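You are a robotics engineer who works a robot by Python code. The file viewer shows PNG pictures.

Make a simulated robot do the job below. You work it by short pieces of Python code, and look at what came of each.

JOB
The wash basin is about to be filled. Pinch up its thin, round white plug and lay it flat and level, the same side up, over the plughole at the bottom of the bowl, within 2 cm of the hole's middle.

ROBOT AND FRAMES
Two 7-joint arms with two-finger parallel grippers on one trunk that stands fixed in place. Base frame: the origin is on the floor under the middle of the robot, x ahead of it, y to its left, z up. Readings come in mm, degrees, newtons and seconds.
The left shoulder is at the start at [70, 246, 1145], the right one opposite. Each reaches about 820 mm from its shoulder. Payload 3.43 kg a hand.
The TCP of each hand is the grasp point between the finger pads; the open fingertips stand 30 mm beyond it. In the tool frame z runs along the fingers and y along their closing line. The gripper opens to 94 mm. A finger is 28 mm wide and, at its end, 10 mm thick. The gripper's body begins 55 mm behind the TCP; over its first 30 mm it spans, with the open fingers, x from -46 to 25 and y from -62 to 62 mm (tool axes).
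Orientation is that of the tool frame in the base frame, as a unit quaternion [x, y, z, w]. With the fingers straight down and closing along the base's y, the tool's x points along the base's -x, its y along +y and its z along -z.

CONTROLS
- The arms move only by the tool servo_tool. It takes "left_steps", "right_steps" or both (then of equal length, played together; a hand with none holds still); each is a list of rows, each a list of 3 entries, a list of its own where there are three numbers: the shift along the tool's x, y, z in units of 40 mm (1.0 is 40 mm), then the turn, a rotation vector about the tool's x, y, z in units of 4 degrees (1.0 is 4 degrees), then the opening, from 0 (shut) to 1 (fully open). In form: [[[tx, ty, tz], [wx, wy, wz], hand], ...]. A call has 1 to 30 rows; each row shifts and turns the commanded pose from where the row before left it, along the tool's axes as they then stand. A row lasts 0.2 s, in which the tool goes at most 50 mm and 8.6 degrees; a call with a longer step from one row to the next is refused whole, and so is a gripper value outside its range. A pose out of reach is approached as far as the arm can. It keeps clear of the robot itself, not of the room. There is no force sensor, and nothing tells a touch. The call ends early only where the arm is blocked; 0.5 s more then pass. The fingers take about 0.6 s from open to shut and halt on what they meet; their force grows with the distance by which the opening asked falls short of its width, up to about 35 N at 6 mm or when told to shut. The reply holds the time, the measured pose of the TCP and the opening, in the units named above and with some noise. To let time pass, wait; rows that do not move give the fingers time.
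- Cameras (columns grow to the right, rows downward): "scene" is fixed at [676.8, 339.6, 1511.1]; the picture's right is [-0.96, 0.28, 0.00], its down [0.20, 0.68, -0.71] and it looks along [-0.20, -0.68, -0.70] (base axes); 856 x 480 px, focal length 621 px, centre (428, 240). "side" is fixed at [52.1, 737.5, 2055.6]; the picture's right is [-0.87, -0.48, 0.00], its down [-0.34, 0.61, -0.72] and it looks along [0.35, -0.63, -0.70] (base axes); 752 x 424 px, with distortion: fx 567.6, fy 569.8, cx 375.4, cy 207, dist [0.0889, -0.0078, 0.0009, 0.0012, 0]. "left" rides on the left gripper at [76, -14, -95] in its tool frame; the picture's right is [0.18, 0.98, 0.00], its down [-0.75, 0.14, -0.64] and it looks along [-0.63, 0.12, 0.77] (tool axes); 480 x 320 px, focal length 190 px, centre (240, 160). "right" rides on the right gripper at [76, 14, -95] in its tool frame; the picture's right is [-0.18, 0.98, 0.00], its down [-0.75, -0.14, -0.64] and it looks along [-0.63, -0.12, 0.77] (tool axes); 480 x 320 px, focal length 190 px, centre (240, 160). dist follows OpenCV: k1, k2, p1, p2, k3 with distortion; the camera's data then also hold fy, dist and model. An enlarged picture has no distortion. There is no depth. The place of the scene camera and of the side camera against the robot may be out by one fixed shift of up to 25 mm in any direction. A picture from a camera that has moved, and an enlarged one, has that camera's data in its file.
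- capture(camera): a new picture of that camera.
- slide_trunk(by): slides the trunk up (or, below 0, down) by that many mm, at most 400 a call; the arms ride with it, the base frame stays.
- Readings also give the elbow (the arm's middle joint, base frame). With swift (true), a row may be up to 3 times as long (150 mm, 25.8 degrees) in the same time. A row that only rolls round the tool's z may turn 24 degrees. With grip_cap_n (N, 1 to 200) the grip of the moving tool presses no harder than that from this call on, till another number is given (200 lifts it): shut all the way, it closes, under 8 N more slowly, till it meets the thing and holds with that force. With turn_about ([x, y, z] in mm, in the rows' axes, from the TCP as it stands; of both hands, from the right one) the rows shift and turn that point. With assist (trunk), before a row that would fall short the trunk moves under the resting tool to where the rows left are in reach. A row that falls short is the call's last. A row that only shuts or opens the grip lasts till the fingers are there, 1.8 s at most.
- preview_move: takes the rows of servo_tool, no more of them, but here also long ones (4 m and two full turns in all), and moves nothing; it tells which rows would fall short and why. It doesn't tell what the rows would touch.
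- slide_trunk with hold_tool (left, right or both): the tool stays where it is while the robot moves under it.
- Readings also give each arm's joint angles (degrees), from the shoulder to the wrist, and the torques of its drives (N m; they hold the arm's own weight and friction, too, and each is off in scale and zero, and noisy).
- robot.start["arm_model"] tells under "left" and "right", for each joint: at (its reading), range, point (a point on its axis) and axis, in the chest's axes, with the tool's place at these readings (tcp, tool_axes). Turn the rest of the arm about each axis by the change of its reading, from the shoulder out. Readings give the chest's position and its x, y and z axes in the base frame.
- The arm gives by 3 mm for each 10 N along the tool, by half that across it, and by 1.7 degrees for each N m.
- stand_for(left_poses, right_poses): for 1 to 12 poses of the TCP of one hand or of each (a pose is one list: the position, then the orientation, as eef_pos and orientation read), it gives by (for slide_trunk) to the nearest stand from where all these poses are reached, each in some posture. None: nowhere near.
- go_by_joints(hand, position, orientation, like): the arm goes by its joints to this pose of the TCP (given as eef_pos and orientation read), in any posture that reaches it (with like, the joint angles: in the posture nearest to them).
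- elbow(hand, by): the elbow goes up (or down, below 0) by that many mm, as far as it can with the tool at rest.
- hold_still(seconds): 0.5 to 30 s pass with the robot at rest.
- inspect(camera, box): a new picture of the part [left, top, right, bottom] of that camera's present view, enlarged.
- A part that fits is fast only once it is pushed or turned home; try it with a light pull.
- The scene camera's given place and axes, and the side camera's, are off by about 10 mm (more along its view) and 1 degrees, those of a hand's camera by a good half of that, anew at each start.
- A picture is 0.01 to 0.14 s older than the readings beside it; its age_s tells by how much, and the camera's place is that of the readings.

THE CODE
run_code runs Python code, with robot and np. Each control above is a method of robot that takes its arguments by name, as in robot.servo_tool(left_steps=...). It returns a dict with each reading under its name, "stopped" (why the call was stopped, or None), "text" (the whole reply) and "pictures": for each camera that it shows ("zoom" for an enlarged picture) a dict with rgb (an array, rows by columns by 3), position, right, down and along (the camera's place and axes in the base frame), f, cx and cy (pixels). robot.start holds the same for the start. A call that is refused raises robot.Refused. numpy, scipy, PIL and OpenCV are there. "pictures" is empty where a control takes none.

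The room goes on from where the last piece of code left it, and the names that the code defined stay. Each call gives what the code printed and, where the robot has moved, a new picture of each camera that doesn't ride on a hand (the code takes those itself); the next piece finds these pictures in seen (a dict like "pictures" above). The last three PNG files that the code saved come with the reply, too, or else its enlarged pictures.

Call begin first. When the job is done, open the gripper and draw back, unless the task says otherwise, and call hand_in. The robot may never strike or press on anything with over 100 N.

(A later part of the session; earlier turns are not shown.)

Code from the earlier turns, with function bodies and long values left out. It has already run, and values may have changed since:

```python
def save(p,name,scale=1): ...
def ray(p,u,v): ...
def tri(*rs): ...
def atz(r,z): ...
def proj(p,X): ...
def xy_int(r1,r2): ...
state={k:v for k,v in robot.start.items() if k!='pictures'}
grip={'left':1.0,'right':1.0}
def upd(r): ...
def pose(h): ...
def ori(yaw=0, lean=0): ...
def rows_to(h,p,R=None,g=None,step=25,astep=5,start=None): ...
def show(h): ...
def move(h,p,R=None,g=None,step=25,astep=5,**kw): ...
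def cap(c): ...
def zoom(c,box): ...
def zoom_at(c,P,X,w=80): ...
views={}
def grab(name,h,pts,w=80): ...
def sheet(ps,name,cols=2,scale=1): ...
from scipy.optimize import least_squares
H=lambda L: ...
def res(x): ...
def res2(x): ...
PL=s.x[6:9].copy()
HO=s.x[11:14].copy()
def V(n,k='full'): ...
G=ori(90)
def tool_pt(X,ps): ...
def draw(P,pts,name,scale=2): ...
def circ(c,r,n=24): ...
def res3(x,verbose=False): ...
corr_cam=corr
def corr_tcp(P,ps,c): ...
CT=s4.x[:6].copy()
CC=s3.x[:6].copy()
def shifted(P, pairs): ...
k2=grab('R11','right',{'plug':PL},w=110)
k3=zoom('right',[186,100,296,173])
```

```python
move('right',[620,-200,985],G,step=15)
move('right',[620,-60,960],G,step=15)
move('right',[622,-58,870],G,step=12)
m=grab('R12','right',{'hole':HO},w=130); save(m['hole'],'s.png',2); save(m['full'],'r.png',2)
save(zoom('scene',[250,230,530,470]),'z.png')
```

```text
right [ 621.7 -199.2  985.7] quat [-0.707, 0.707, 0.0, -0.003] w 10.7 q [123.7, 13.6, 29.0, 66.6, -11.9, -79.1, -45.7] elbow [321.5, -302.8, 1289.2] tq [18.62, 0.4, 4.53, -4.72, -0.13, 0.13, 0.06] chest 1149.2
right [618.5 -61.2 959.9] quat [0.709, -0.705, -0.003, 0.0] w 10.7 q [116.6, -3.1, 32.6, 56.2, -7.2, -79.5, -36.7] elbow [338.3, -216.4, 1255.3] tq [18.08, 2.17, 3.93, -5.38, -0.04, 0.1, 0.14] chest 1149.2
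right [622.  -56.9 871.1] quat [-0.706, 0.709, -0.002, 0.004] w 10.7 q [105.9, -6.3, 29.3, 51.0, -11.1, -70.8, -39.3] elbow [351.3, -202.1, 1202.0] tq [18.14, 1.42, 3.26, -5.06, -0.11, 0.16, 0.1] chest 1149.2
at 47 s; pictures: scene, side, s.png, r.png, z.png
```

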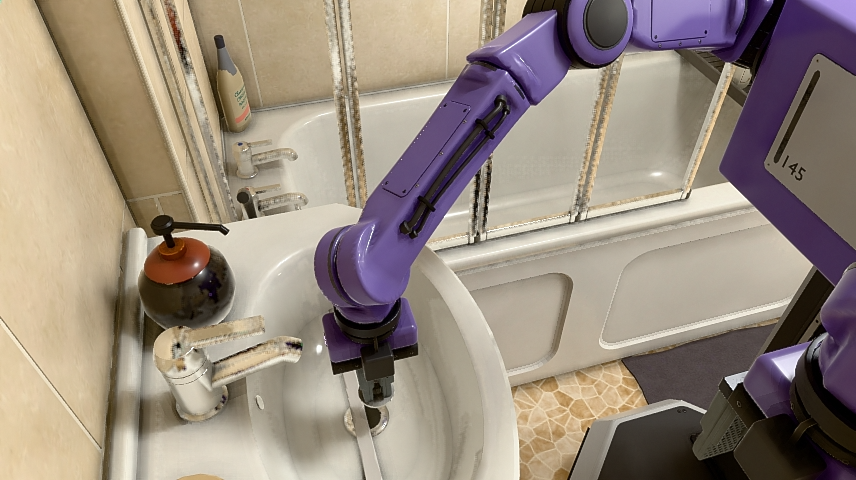

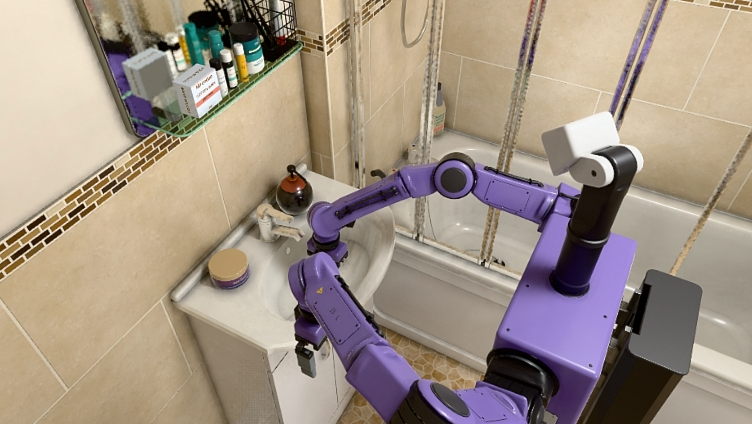

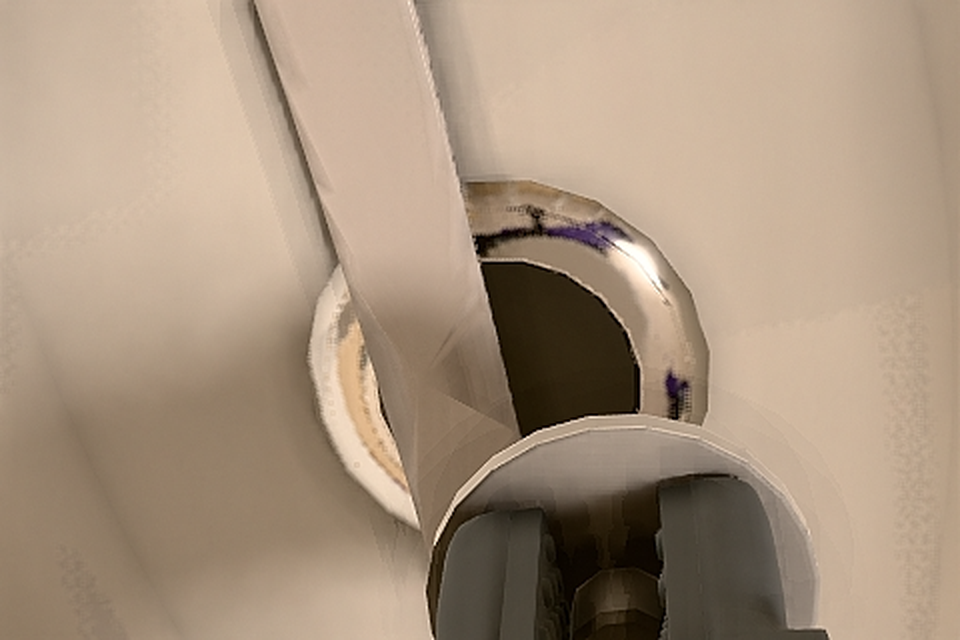

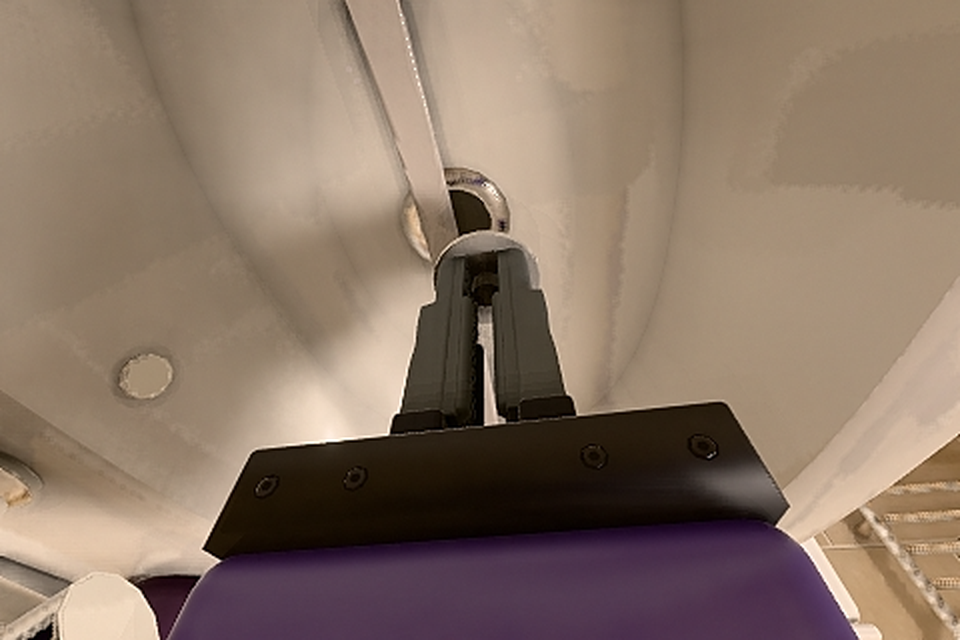

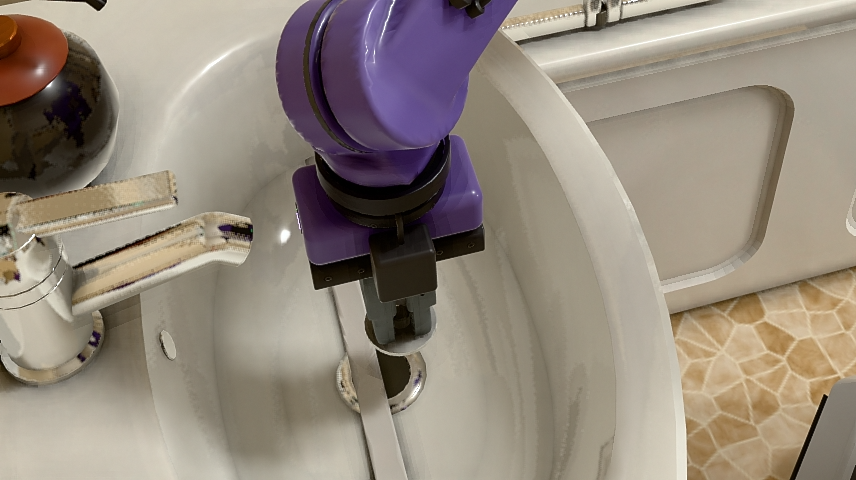

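```python
ps=views['R12']['pose']
pts=H([(308,355),(345,465),(410,522),(320,295),(470,181),(530,181),(610,218),(690,290),(709,355),(706,420)])
for nm,Q in (('tcp',corr_tcp(m['hole'],ps,CT)),('cam',corr_cam(m['hole'],ps,CC))):
    sr=least_squares(lambda x:[np.linalg.norm(atz(ray(Q,*uv),x[2])-x)-28.55 for uv in pts],HO); print(nm,sr.x,sr.fun)
    print(' strip',[atz(ray(Q,u/2,v/2),sr.x[2]) for u,v in ((465,181),(500,350),(340,260),(385,410))])
move('right',[628,-56,838],G,step=8)
move('right',[639,-56,834],G,step=5)
m2=zoom('right',[176,85,306,172]); save(m2,'s.png',2)
save(zoom('scene',[260,300,460,460]),'z.png')
```

```text
tcp [638.07 -58.59 783.17] [ 0.27 -0.07 -0.42  0.23  0.12  0.1  -0.95  0.26  0.1   0.33]
 strip [array([637.56, -87.35, 783.17]), array([638.34, -63.87, 783.17]), array([656.77, -80.24, 783.17]), array([656.91, -57.87, 783.17])]
cam [639.81 -56.81 780.04] [ 0.22 -0.1  -0.36  0.21  0.17  0.14 -0.96  0.22  0.07  0.35]
 strip [array([639.49, -85.63, 780.04]), array([640.12, -62.09, 780.04]), array([658.6 , -78.4 , 780.04]), array([658.62, -55.96, 780.04])]
right [629.7 -56.4 837.6] quat [-0.706, 0.708, 0.002, -0.004] w 10.7 q [98.4, -8.4, 28.6, 41.7, -10.7, -73.0, -40.7] elbow [353.2, -190.6, 1167.5] tq [18.66, 0.65, 3.29, -5.37, 0.0, 0.06, 0.06] chest 1149.2
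right [638.6 -54.7 831.9] quat [0.709, -0.705, 0.001, 0.003] w 10.7 q [94.8, -9.8, 28.6, 35.0, -10.2, -75.7, -41.8] elbow [356.3, -182.3, 1149.4] tq [19.01, 0.32, 2.73, -5.33, 0.03, -0.04, 0.07] chest 1149.2
at 50 s; pictures: scene, side, s.png, z.png
```

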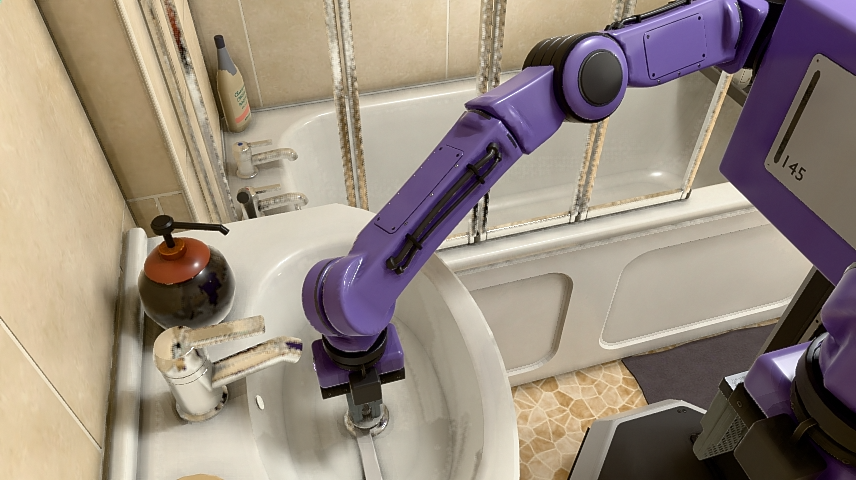

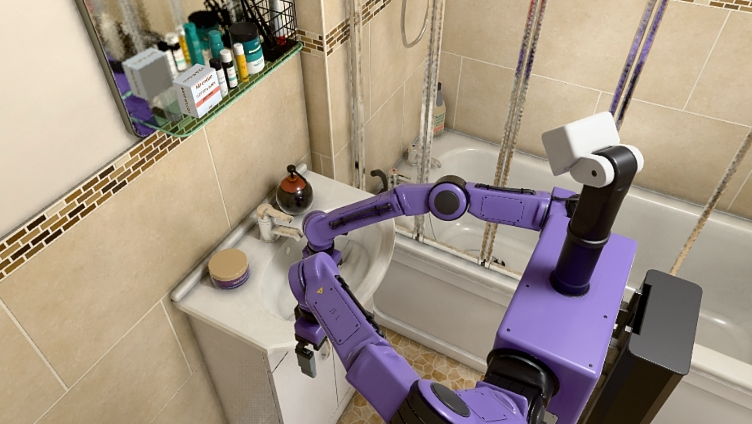

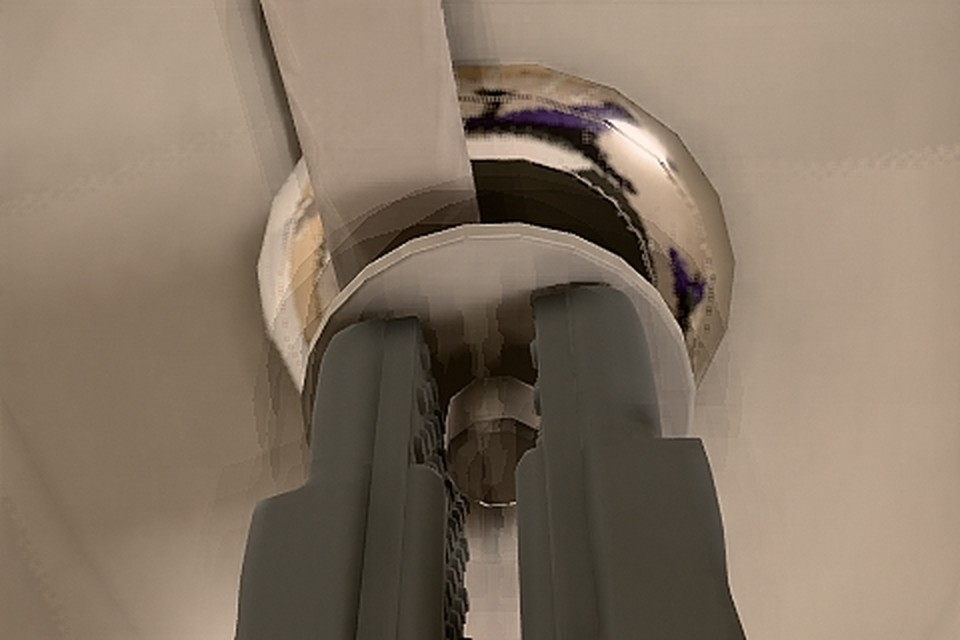

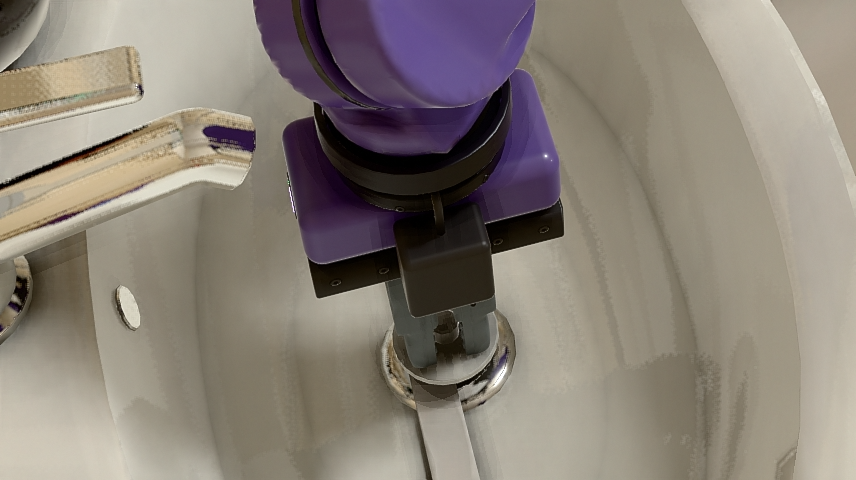

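```python
ps=pose('right')
Q=corr_tcp(m2,ps,CT)
def fitc(Q,pts,r,x0): 
    sr=least_squares(lambda x:[np.linalg.norm(atz(ray(Q,*uv),x[2])-x)-r for uv in pts],x0); return sr.x,np.round(sr.fun,2)
hc,e1=fitc(Q,H([(258,265),(270,340),(300,393),(273,203),(460,65),(540,64),(610,90),(677,133),(718,196),(734,262),(725,335),(700,385)]),28.55,HO)
pc,e2=fitc(Q,H([(305,400),(318,335),(365,280),(420,248),(505,236),(580,250),(650,296),(688,362),(694,420)]),21.8,HO+[0,0,20])
print('ring',hc,e1,'\nplug top',pc,e2,tool_pt(pc,ps))
```

```text
ring [637.67 -58.11 781.46] [ 0.18 -0.02 -0.24  0.09 -0.01  0.13 -0.32  0.11 -0.05 -0.04  0.08  0.09] 
plug top [638.34 -54.08 800.63] [-0.22  0.14  0.05  0.17 -0.08 -0.05 -0.11 -0.12  0.21] [-0.8   0.17 31.27]
at 50 s; pictures: none, as the robot has not moved
```

```python
def tq(n=3):
    a=[]
    for _ in range(n):
        upd(robot.hold_still(seconds=0.5)); a.append(state['right_joint torques'])
    return np.mean(a,0)
move('right',[640,-58.5,828],G,step=3); base=tq(); print(base)
for zt in (825,822.5,820):
    move('right',[640,-58.5,zt],G,step=2); t=tq(2); print('   ',pose('right')[0],t-base)
    if t[0]-base[0]<-2.0: break
m3=zoom('right',[176,85,306,172]); save(m3,'s.png',2)
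save(zoom('scene',[310,370,430,450]),'z.png')
```

```text
right [640.8 -58.3 829.5] quat [-0.706, 0.708, 0.001, 0.003] w 10.7 q [94.2, -9.4, 28.6, 34.5, -10.2, -75.0, -42.3] elbow [354.8, -184.6, 1144.7] tq [19.92, 0.77, 2.25, -4.63, -0.14, 0.14, 0.06] chest 1149.2
[19.13  0.39  2.73 -4.87 -0.02  0.05  0.1 ]
right [640.1 -60.7 825.5] quat [-0.706, 0.708, 0.0, 0.003] w 10.7 q [94.0, -9.3, 28.4, 34.9, -10.4, -74.4, -42.5] elbow [355.3, -185.7, 1140.7] tq [18.97, 0.12, 2.63, -5.47, -0.08, 0.15, 0.03] chest 1149.2
    [640.  -61.  825.1] [ 0.36  0.44 -0.03 -0.18 -0.    0.01 -0.  ]
right [640.3 -58.2 822.6] quat [0.709, -0.705, 0.001, 0.002] w 10.7 q [92.8, -10.0, 28.3, 33.0, -10.3, -75.5, -42.6] elbow [354.0, -181.5, 1137.2] tq [18.72, 0.21, 2.92, -5.32, -0.02, -0.01, 0.03] chest 1149.2
    [640.1 -58.  822.4] [ 0.26 -0.14 -0.13 -0.21 -0.02  0.03  0.02]
right [639.7 -57.5 819.8] quat [0.708, -0.706, 0.0, 0.002] w 10.7 q [92.3, -10.2, 28.3, 32.2, -10.2, -75.7, -42.6] elbow [352.6, -180.2, 1132.0] tq [18.85, -0.13, 2.45, -5.2, -0.05, 0.03, 0.08] chest 1149.2
    [639.7 -57.4 819.6] [ 0.02 -0.19 -0.11 -0.25 -0.    0.03 -0.01]
at 58 s; pictures: scene, side, s.png, z.png
```

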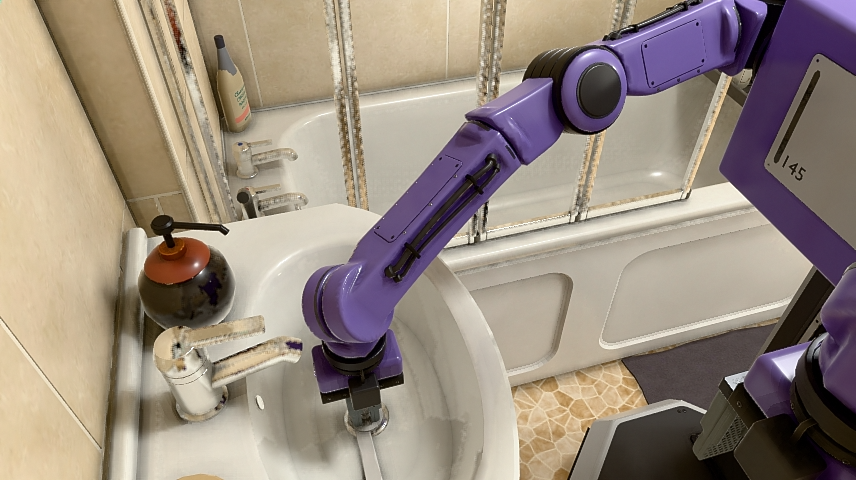

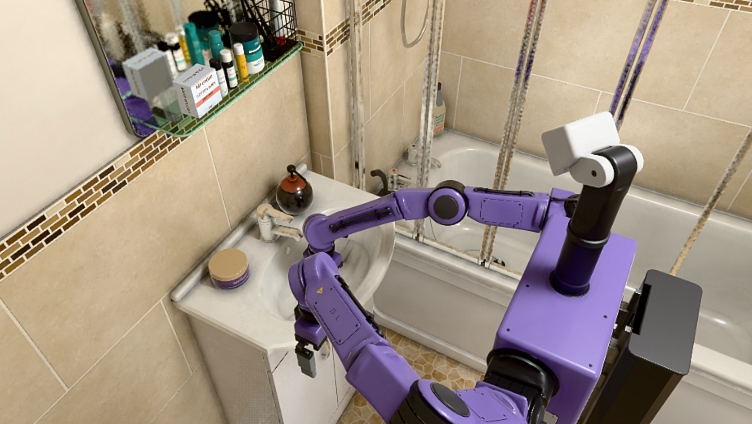

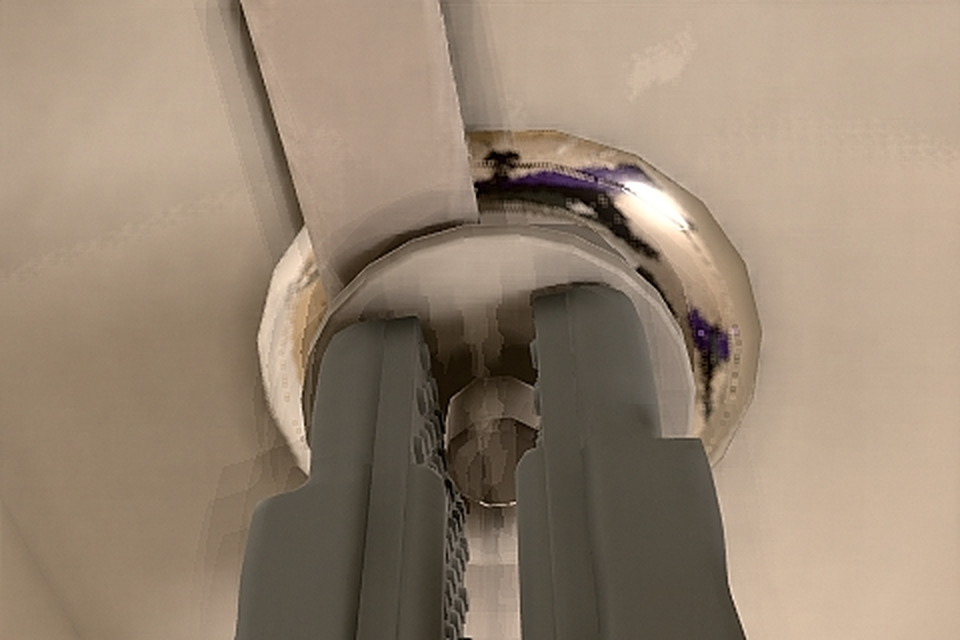

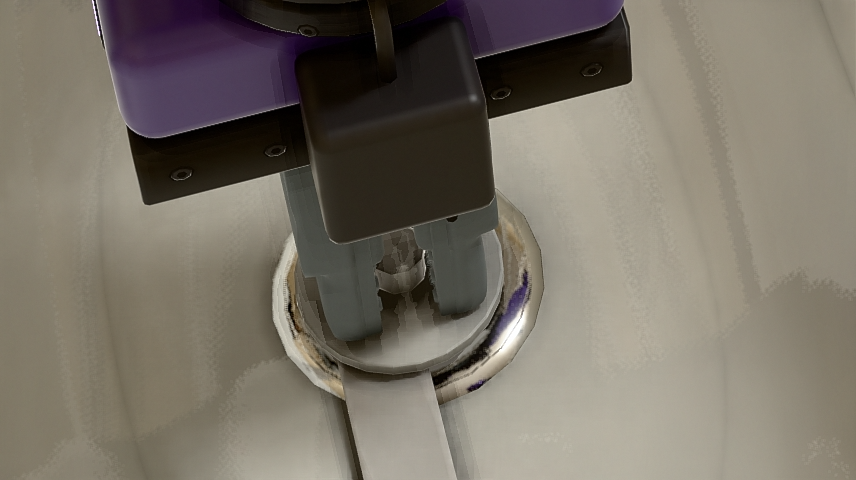

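```python
for k_ in range(4):
    z0=pose('right')[0][2]
    move('right',[640,-58,z0-1.7],G,step=2); t=tq(2); print('   ',pose('right')[0],t-base)
    if t[0]-base[0]<-1.3: break
m4=zoom('right',[176,85,306,172]); save(m4,'s.png',2)
save(zoom('scene',[310,370,430,450]),'z.png')
```

```text
right [639.6 -57.9 819.3] quat [-0.706, 0.708, 0.001, 0.003] w 10.7 q [92.7, -9.8, 28.3, 33.2, -10.4, -74.5, -42.6] elbow [354.7, -183.5, 1135.3] tq [16.7, 1.49, 1.62, -3.38, -0.28, -0.05, 0.07] chest 1149.3
    [639.5 -58.  819.3] [-2.3   0.91 -0.73  1.06 -0.19 -0.21  0.04]
at 59 s; pictures: scene, side, s.png, z.png
```

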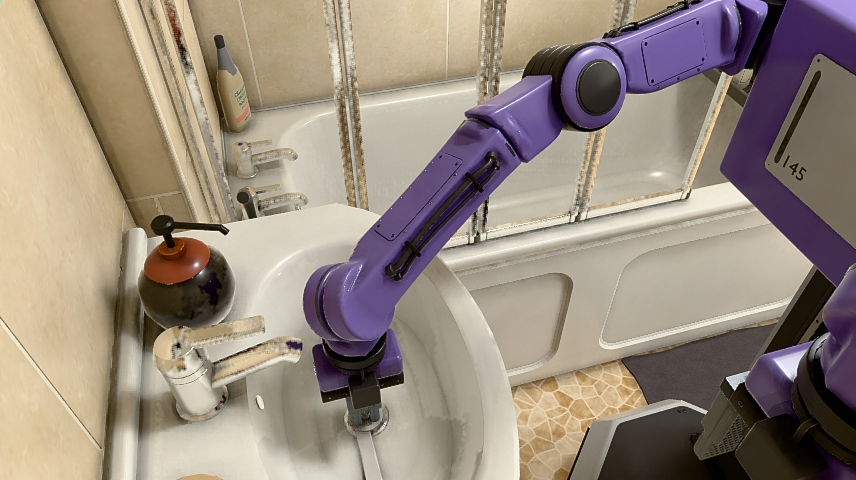

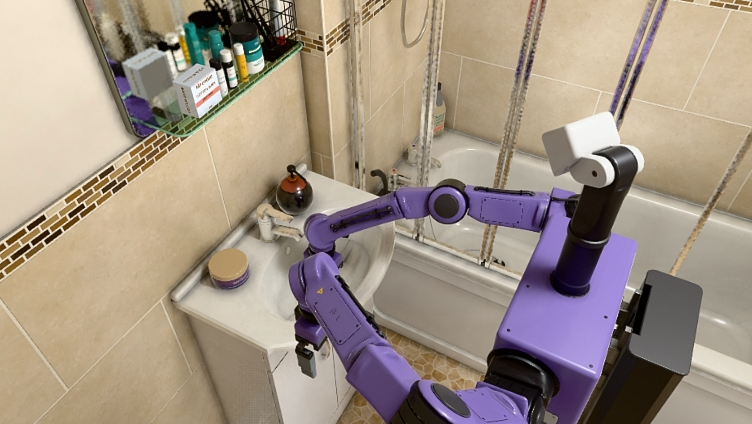

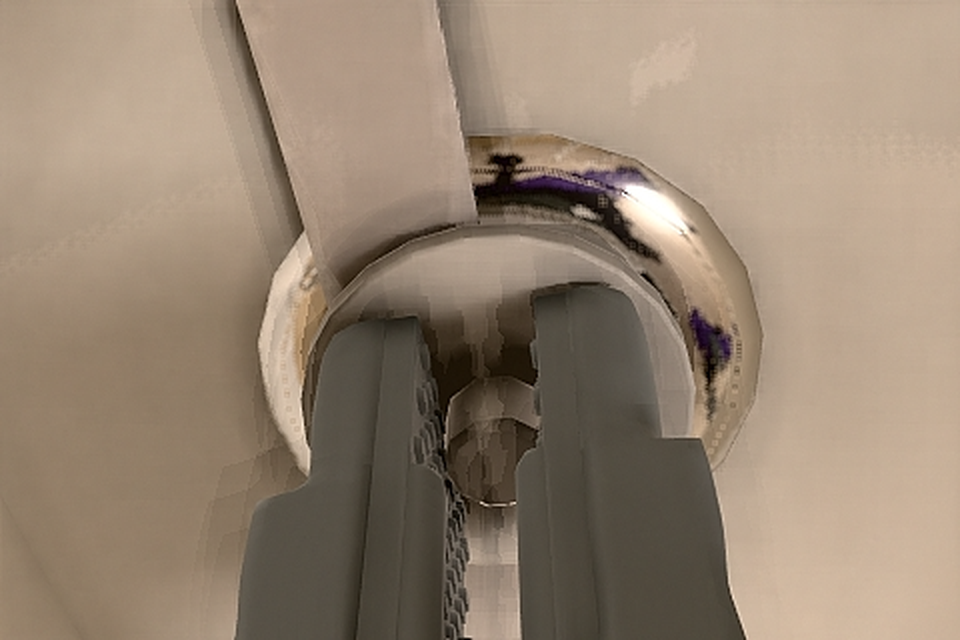

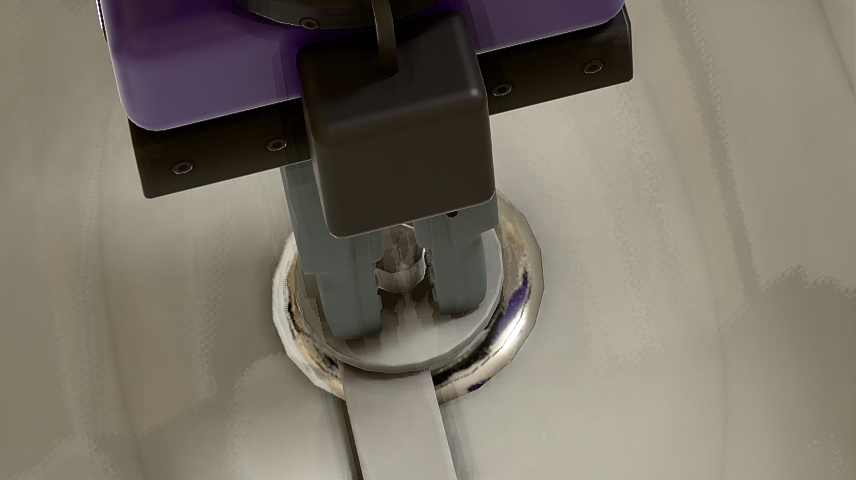

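```python
rows=[[[0,0,-0.02],[0,0,0],0.0],[[0,0,0],[0,0,0],0.16],[[0,0,0],[0,0,0],0.22],[[0,0,0],[0,0,0],0.28],[[0,0,0],[0,0,0],0.30],[[0,0,0],[0,0,0],0.30]]
upd(robot.servo_tool(right_steps=rows)); grip['right']=0.30; show('right')
p,_=pose('right')
move('right',[p[0]-1,p[1],p[2]+18],G,step=4)
move('right',[622,-62,865],G,step=8)
n1=grab('P1','right',{'hole':HO},w=100); save(n1['hole'],'s.png',2)
zz=zoom('scene',[310,375,430,455]); save(zz,'z.png')
```

```text
right [639.3 -58.4 820.3] quat [-0.706, 0.708, -0.001, 0.003] w 28.8 q [93.0, -9.7, 28.1, 33.8, -10.5, -74.2, -42.6] elbow [353.6, -181.8, 1138.7] tq [17.37, 0.04, 2.43, -4.45, -0.07, -0.02, 0.14] chest 1149.2
right [638.5 -58.2 834.7] quat [-0.706, 0.708, 0.001, -0.003] w 28.8 q [95.5, -9.3, 28.5, 35.8, -9.6, -75.8, -41.6] elbow [356.1, -186.1, 1153.1] tq [18.82, 0.43, 2.86, -5.34, 0.01, 0.0, 0.15] chest 1149.2
right [621.4 -62.8 867.3] quat [0.708, -0.706, -0.001, -0.001] w 28.8 q [105.1, -4.0, 32.2, 51.9, -15.1, -71.1, -38.6] elbow [354.4, -210.2, 1198.4] tq [19.11, 1.85, 3.46, -4.4, -0.02, 0.16, 0.19] chest 1148.9
at 64 s; pictures: scene, side, s.png, z.png
```

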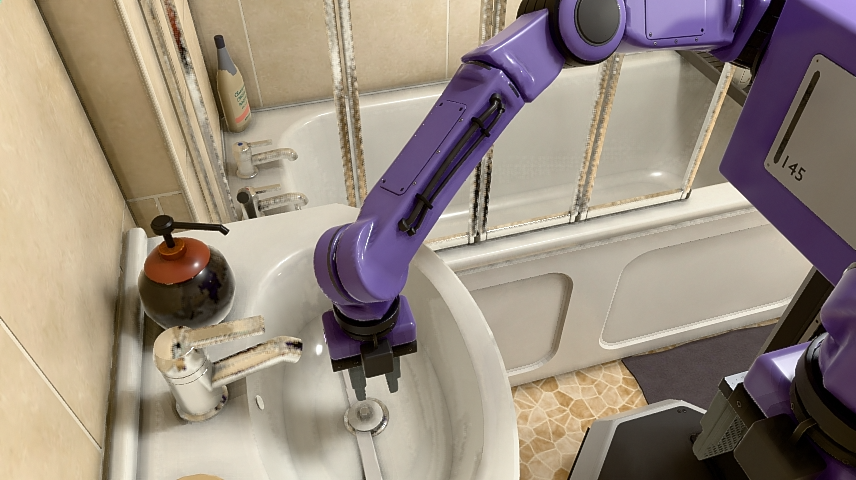

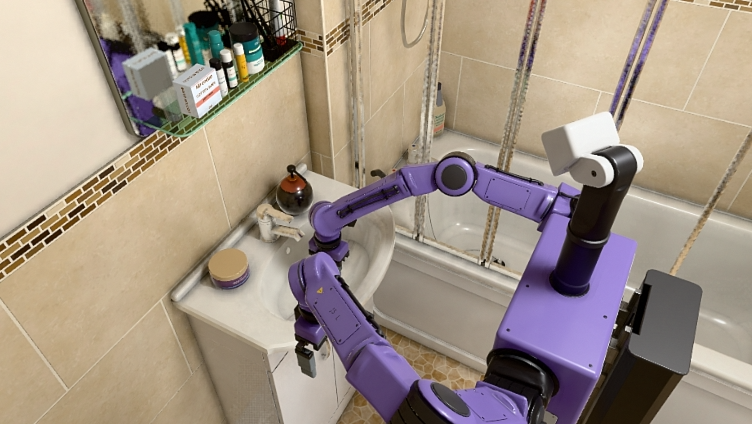

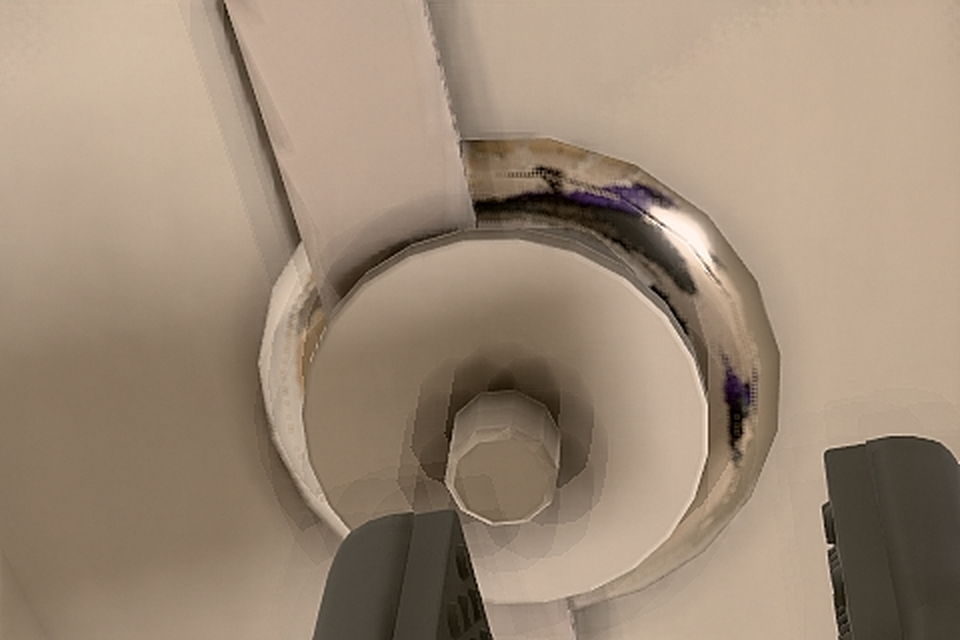

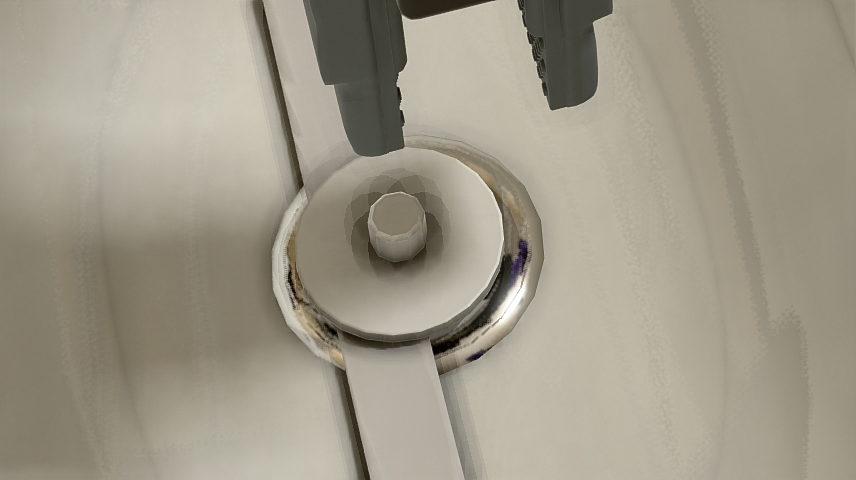

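```python
move('right',[605,-62,960],G,step=15)
move('right',[580,-62,980],ori(0),g=1.0,step=15)
n2=grab('P2','right',{'hole':HO+[0,0,8]},w=60); save(n2['hole'],'s.png',2)
zz2=zoom('scene',[310,375,430,455]); save(zz2,'z.png')
```

```text
right [606.2 -60.7 959.2] quat [0.708, -0.706, -0.001, -0.003] w 28.8 q [118.9, -1.1, 34.3, 62.1, -10.6, -76.7, -34.8] elbow [336.0, -223.9, 1267.6] tq [17.74, 2.15, 4.46, -5.27, 0.03, -0.04, 0.16] chest 1148.9
right [580.7 -63.1 981.5] quat [0.004, 1.0, -0.004, 0.001] w 94.1 q [131.9, -12.2, 16.6, 71.6, 13.7, -69.7, 42.5] elbow [296.6, -178.7, 1315.6] tq [17.14, 3.89, 0.77, -5.63, 0.05, 0.02, 0.15] chest 1148.9
at 71 s; pictures: scene, side, s.png, z.png
```

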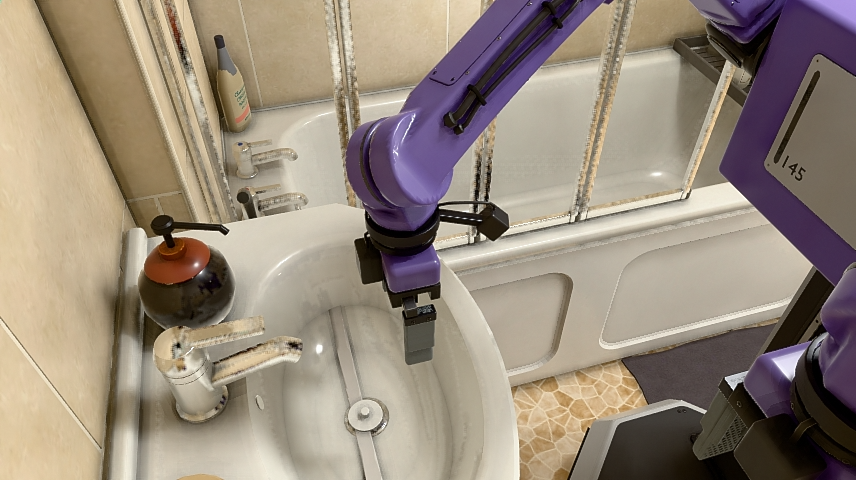

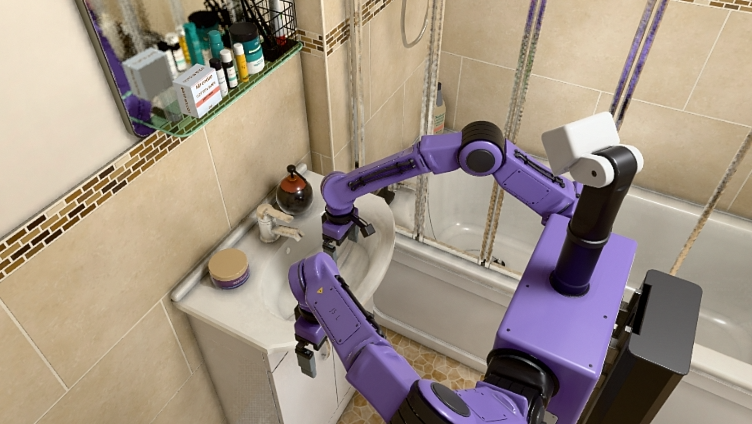

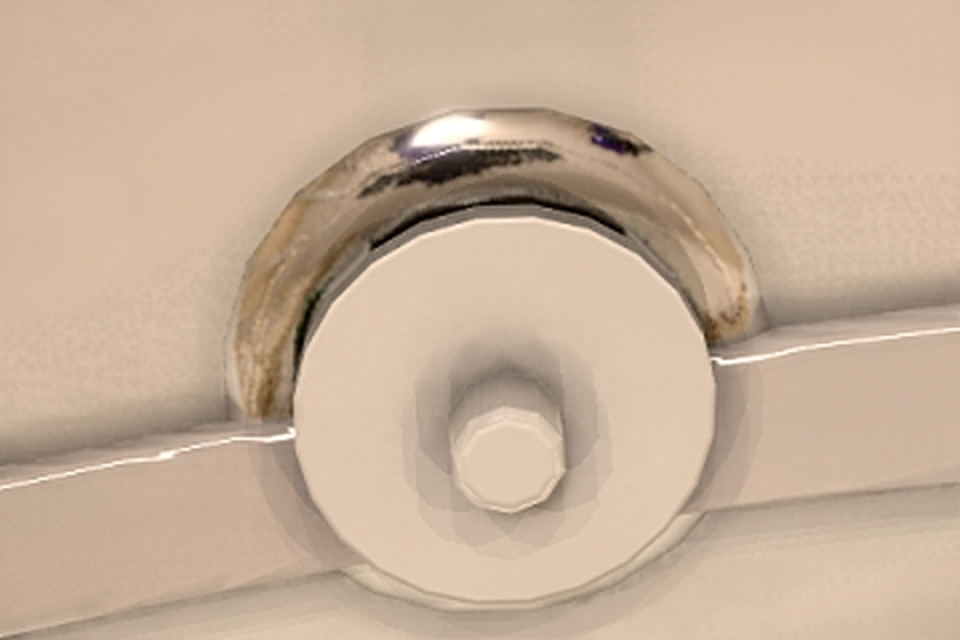

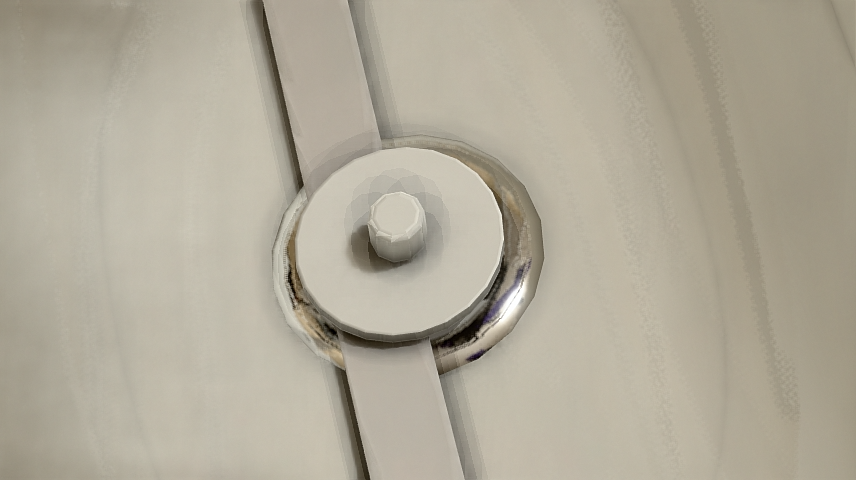

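```python
Q1=corr_tcp(n1['hole'],n1['pose'],CT);Q2=corr_tcp(n2['hole'],n2['pose'],CT)
obs=[(Q1,H([(306,398),(328,322),(383,266),(465,240),(590,260),(672,330),(706,410),(700,485),(655,565),(575,602)]),(502/2,476/2),H([(258,368),(272,290),(465,138),(550,138),(690,200),(760,283),(780,355),(775,430),(720,540),(275,450)])),
(Q2,H([(296,425),(330,310),(420,232),(520,216),(625,248),(700,325),(716,400),(680,510),(585,585),(490,602),(365,555)]),(510/2,463/2),H([(224,370),(245,265),(300,190),(385,132),(500,108),(600,122),(700,182),(765,320),(470,611)]))]
def rf(x):
    n=np.array([x[3],x[4],1.]);n/=np.linalg.norm(n);o=[]
    for i,(Q,dp,kt,rp) in enumerate(obs):
        Q=dict(Q);Q['position']=Q['position']+(x[8:11] if i else 0)
        for uv in dp:
            oo,dd=ray(Q,*uv);o.append(np.linalg.norm(oo+dd*((x[:3]-oo)@n)/(dd@n)-x[:3])-21.8)
        oo,dd=ray(Q,*kt);o+=list(np.cross(x[:3]+n*9.3-oo,dd))
        for uv in rp:o.append(np.linalg.norm(atz(ray(Q,*uv),x[7])-x[5:8])-28.55)
    return np.r_[o,x[8:11]*0.1]
sf=least_squares(rf,np.r_[639,-58,788,0,0,638,-58,781,0,0,0])
print('plug',sf.x[:3],'tilt deg',np.degrees(sf.x[3:5]),'hole',sf.x[5:8],'offset',np.linalg.norm(sf.x[:2]-sf.x[5:7]),'rms',np.sqrt(np.mean(sf.fun**2)))
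move('right',[560,-120,1070],ori(0))
move('right',[470,-290,1110],ori(0))
upd(robot.hold_still(seconds=3))
zz3=zoom('scene',[310,375,430,455]); save(zz3,'z.png')
```

```text
plug [638.79 -58.51 791.79] tilt deg [ 1.04 -1.48] hole [637.38 -59.17 784.31] offset 1.559158495914005 rms 0.19266010015283824
right [ 559.2 -117.4 1066.2] quat [-0.001, 1.0, -0.001, -0.001] w 94.1 q [145.2, -4.3, 16.4, 80.0, 15.4, -77.5, 40.4] elbow [256.5, -219.8, 1367.3] tq [15.23, 3.8, 0.81, -5.48, -0.09, 0.1, 0.08] chest 1148.9
right [ 468.9 -294.  1111.2] quat [-0.001, 1.0, 0.0, 0.0] w 94.1 q [168.6, 13.5, 1.1, 104.7, 6.6, -76.2, 26.2] elbow [155.9, -313.9, 1421.4] tq [11.09, -1.86, 2.55, -5.49, -0.07, -0.02, 0.08] chest 1148.9
at 78 s; pictures: scene, side, z.png
```

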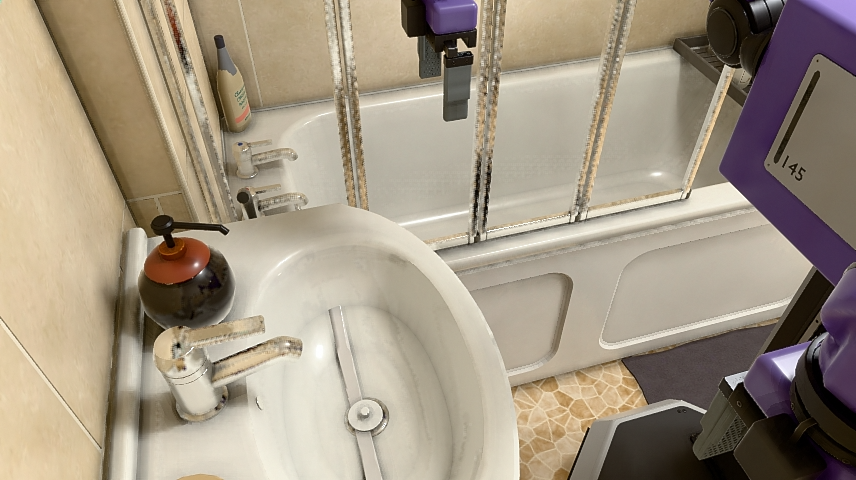

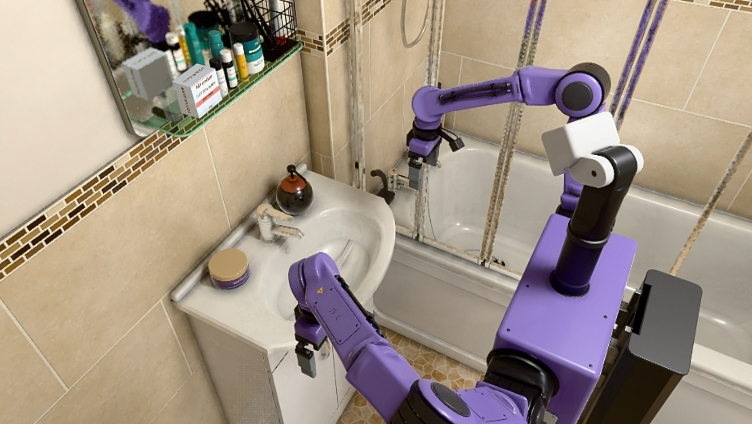

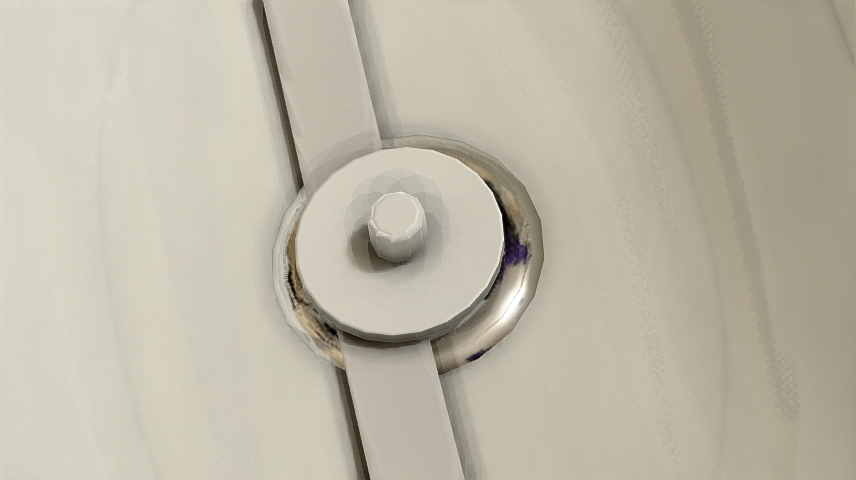

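Request:
hand_in()

```text
Handed in.
```

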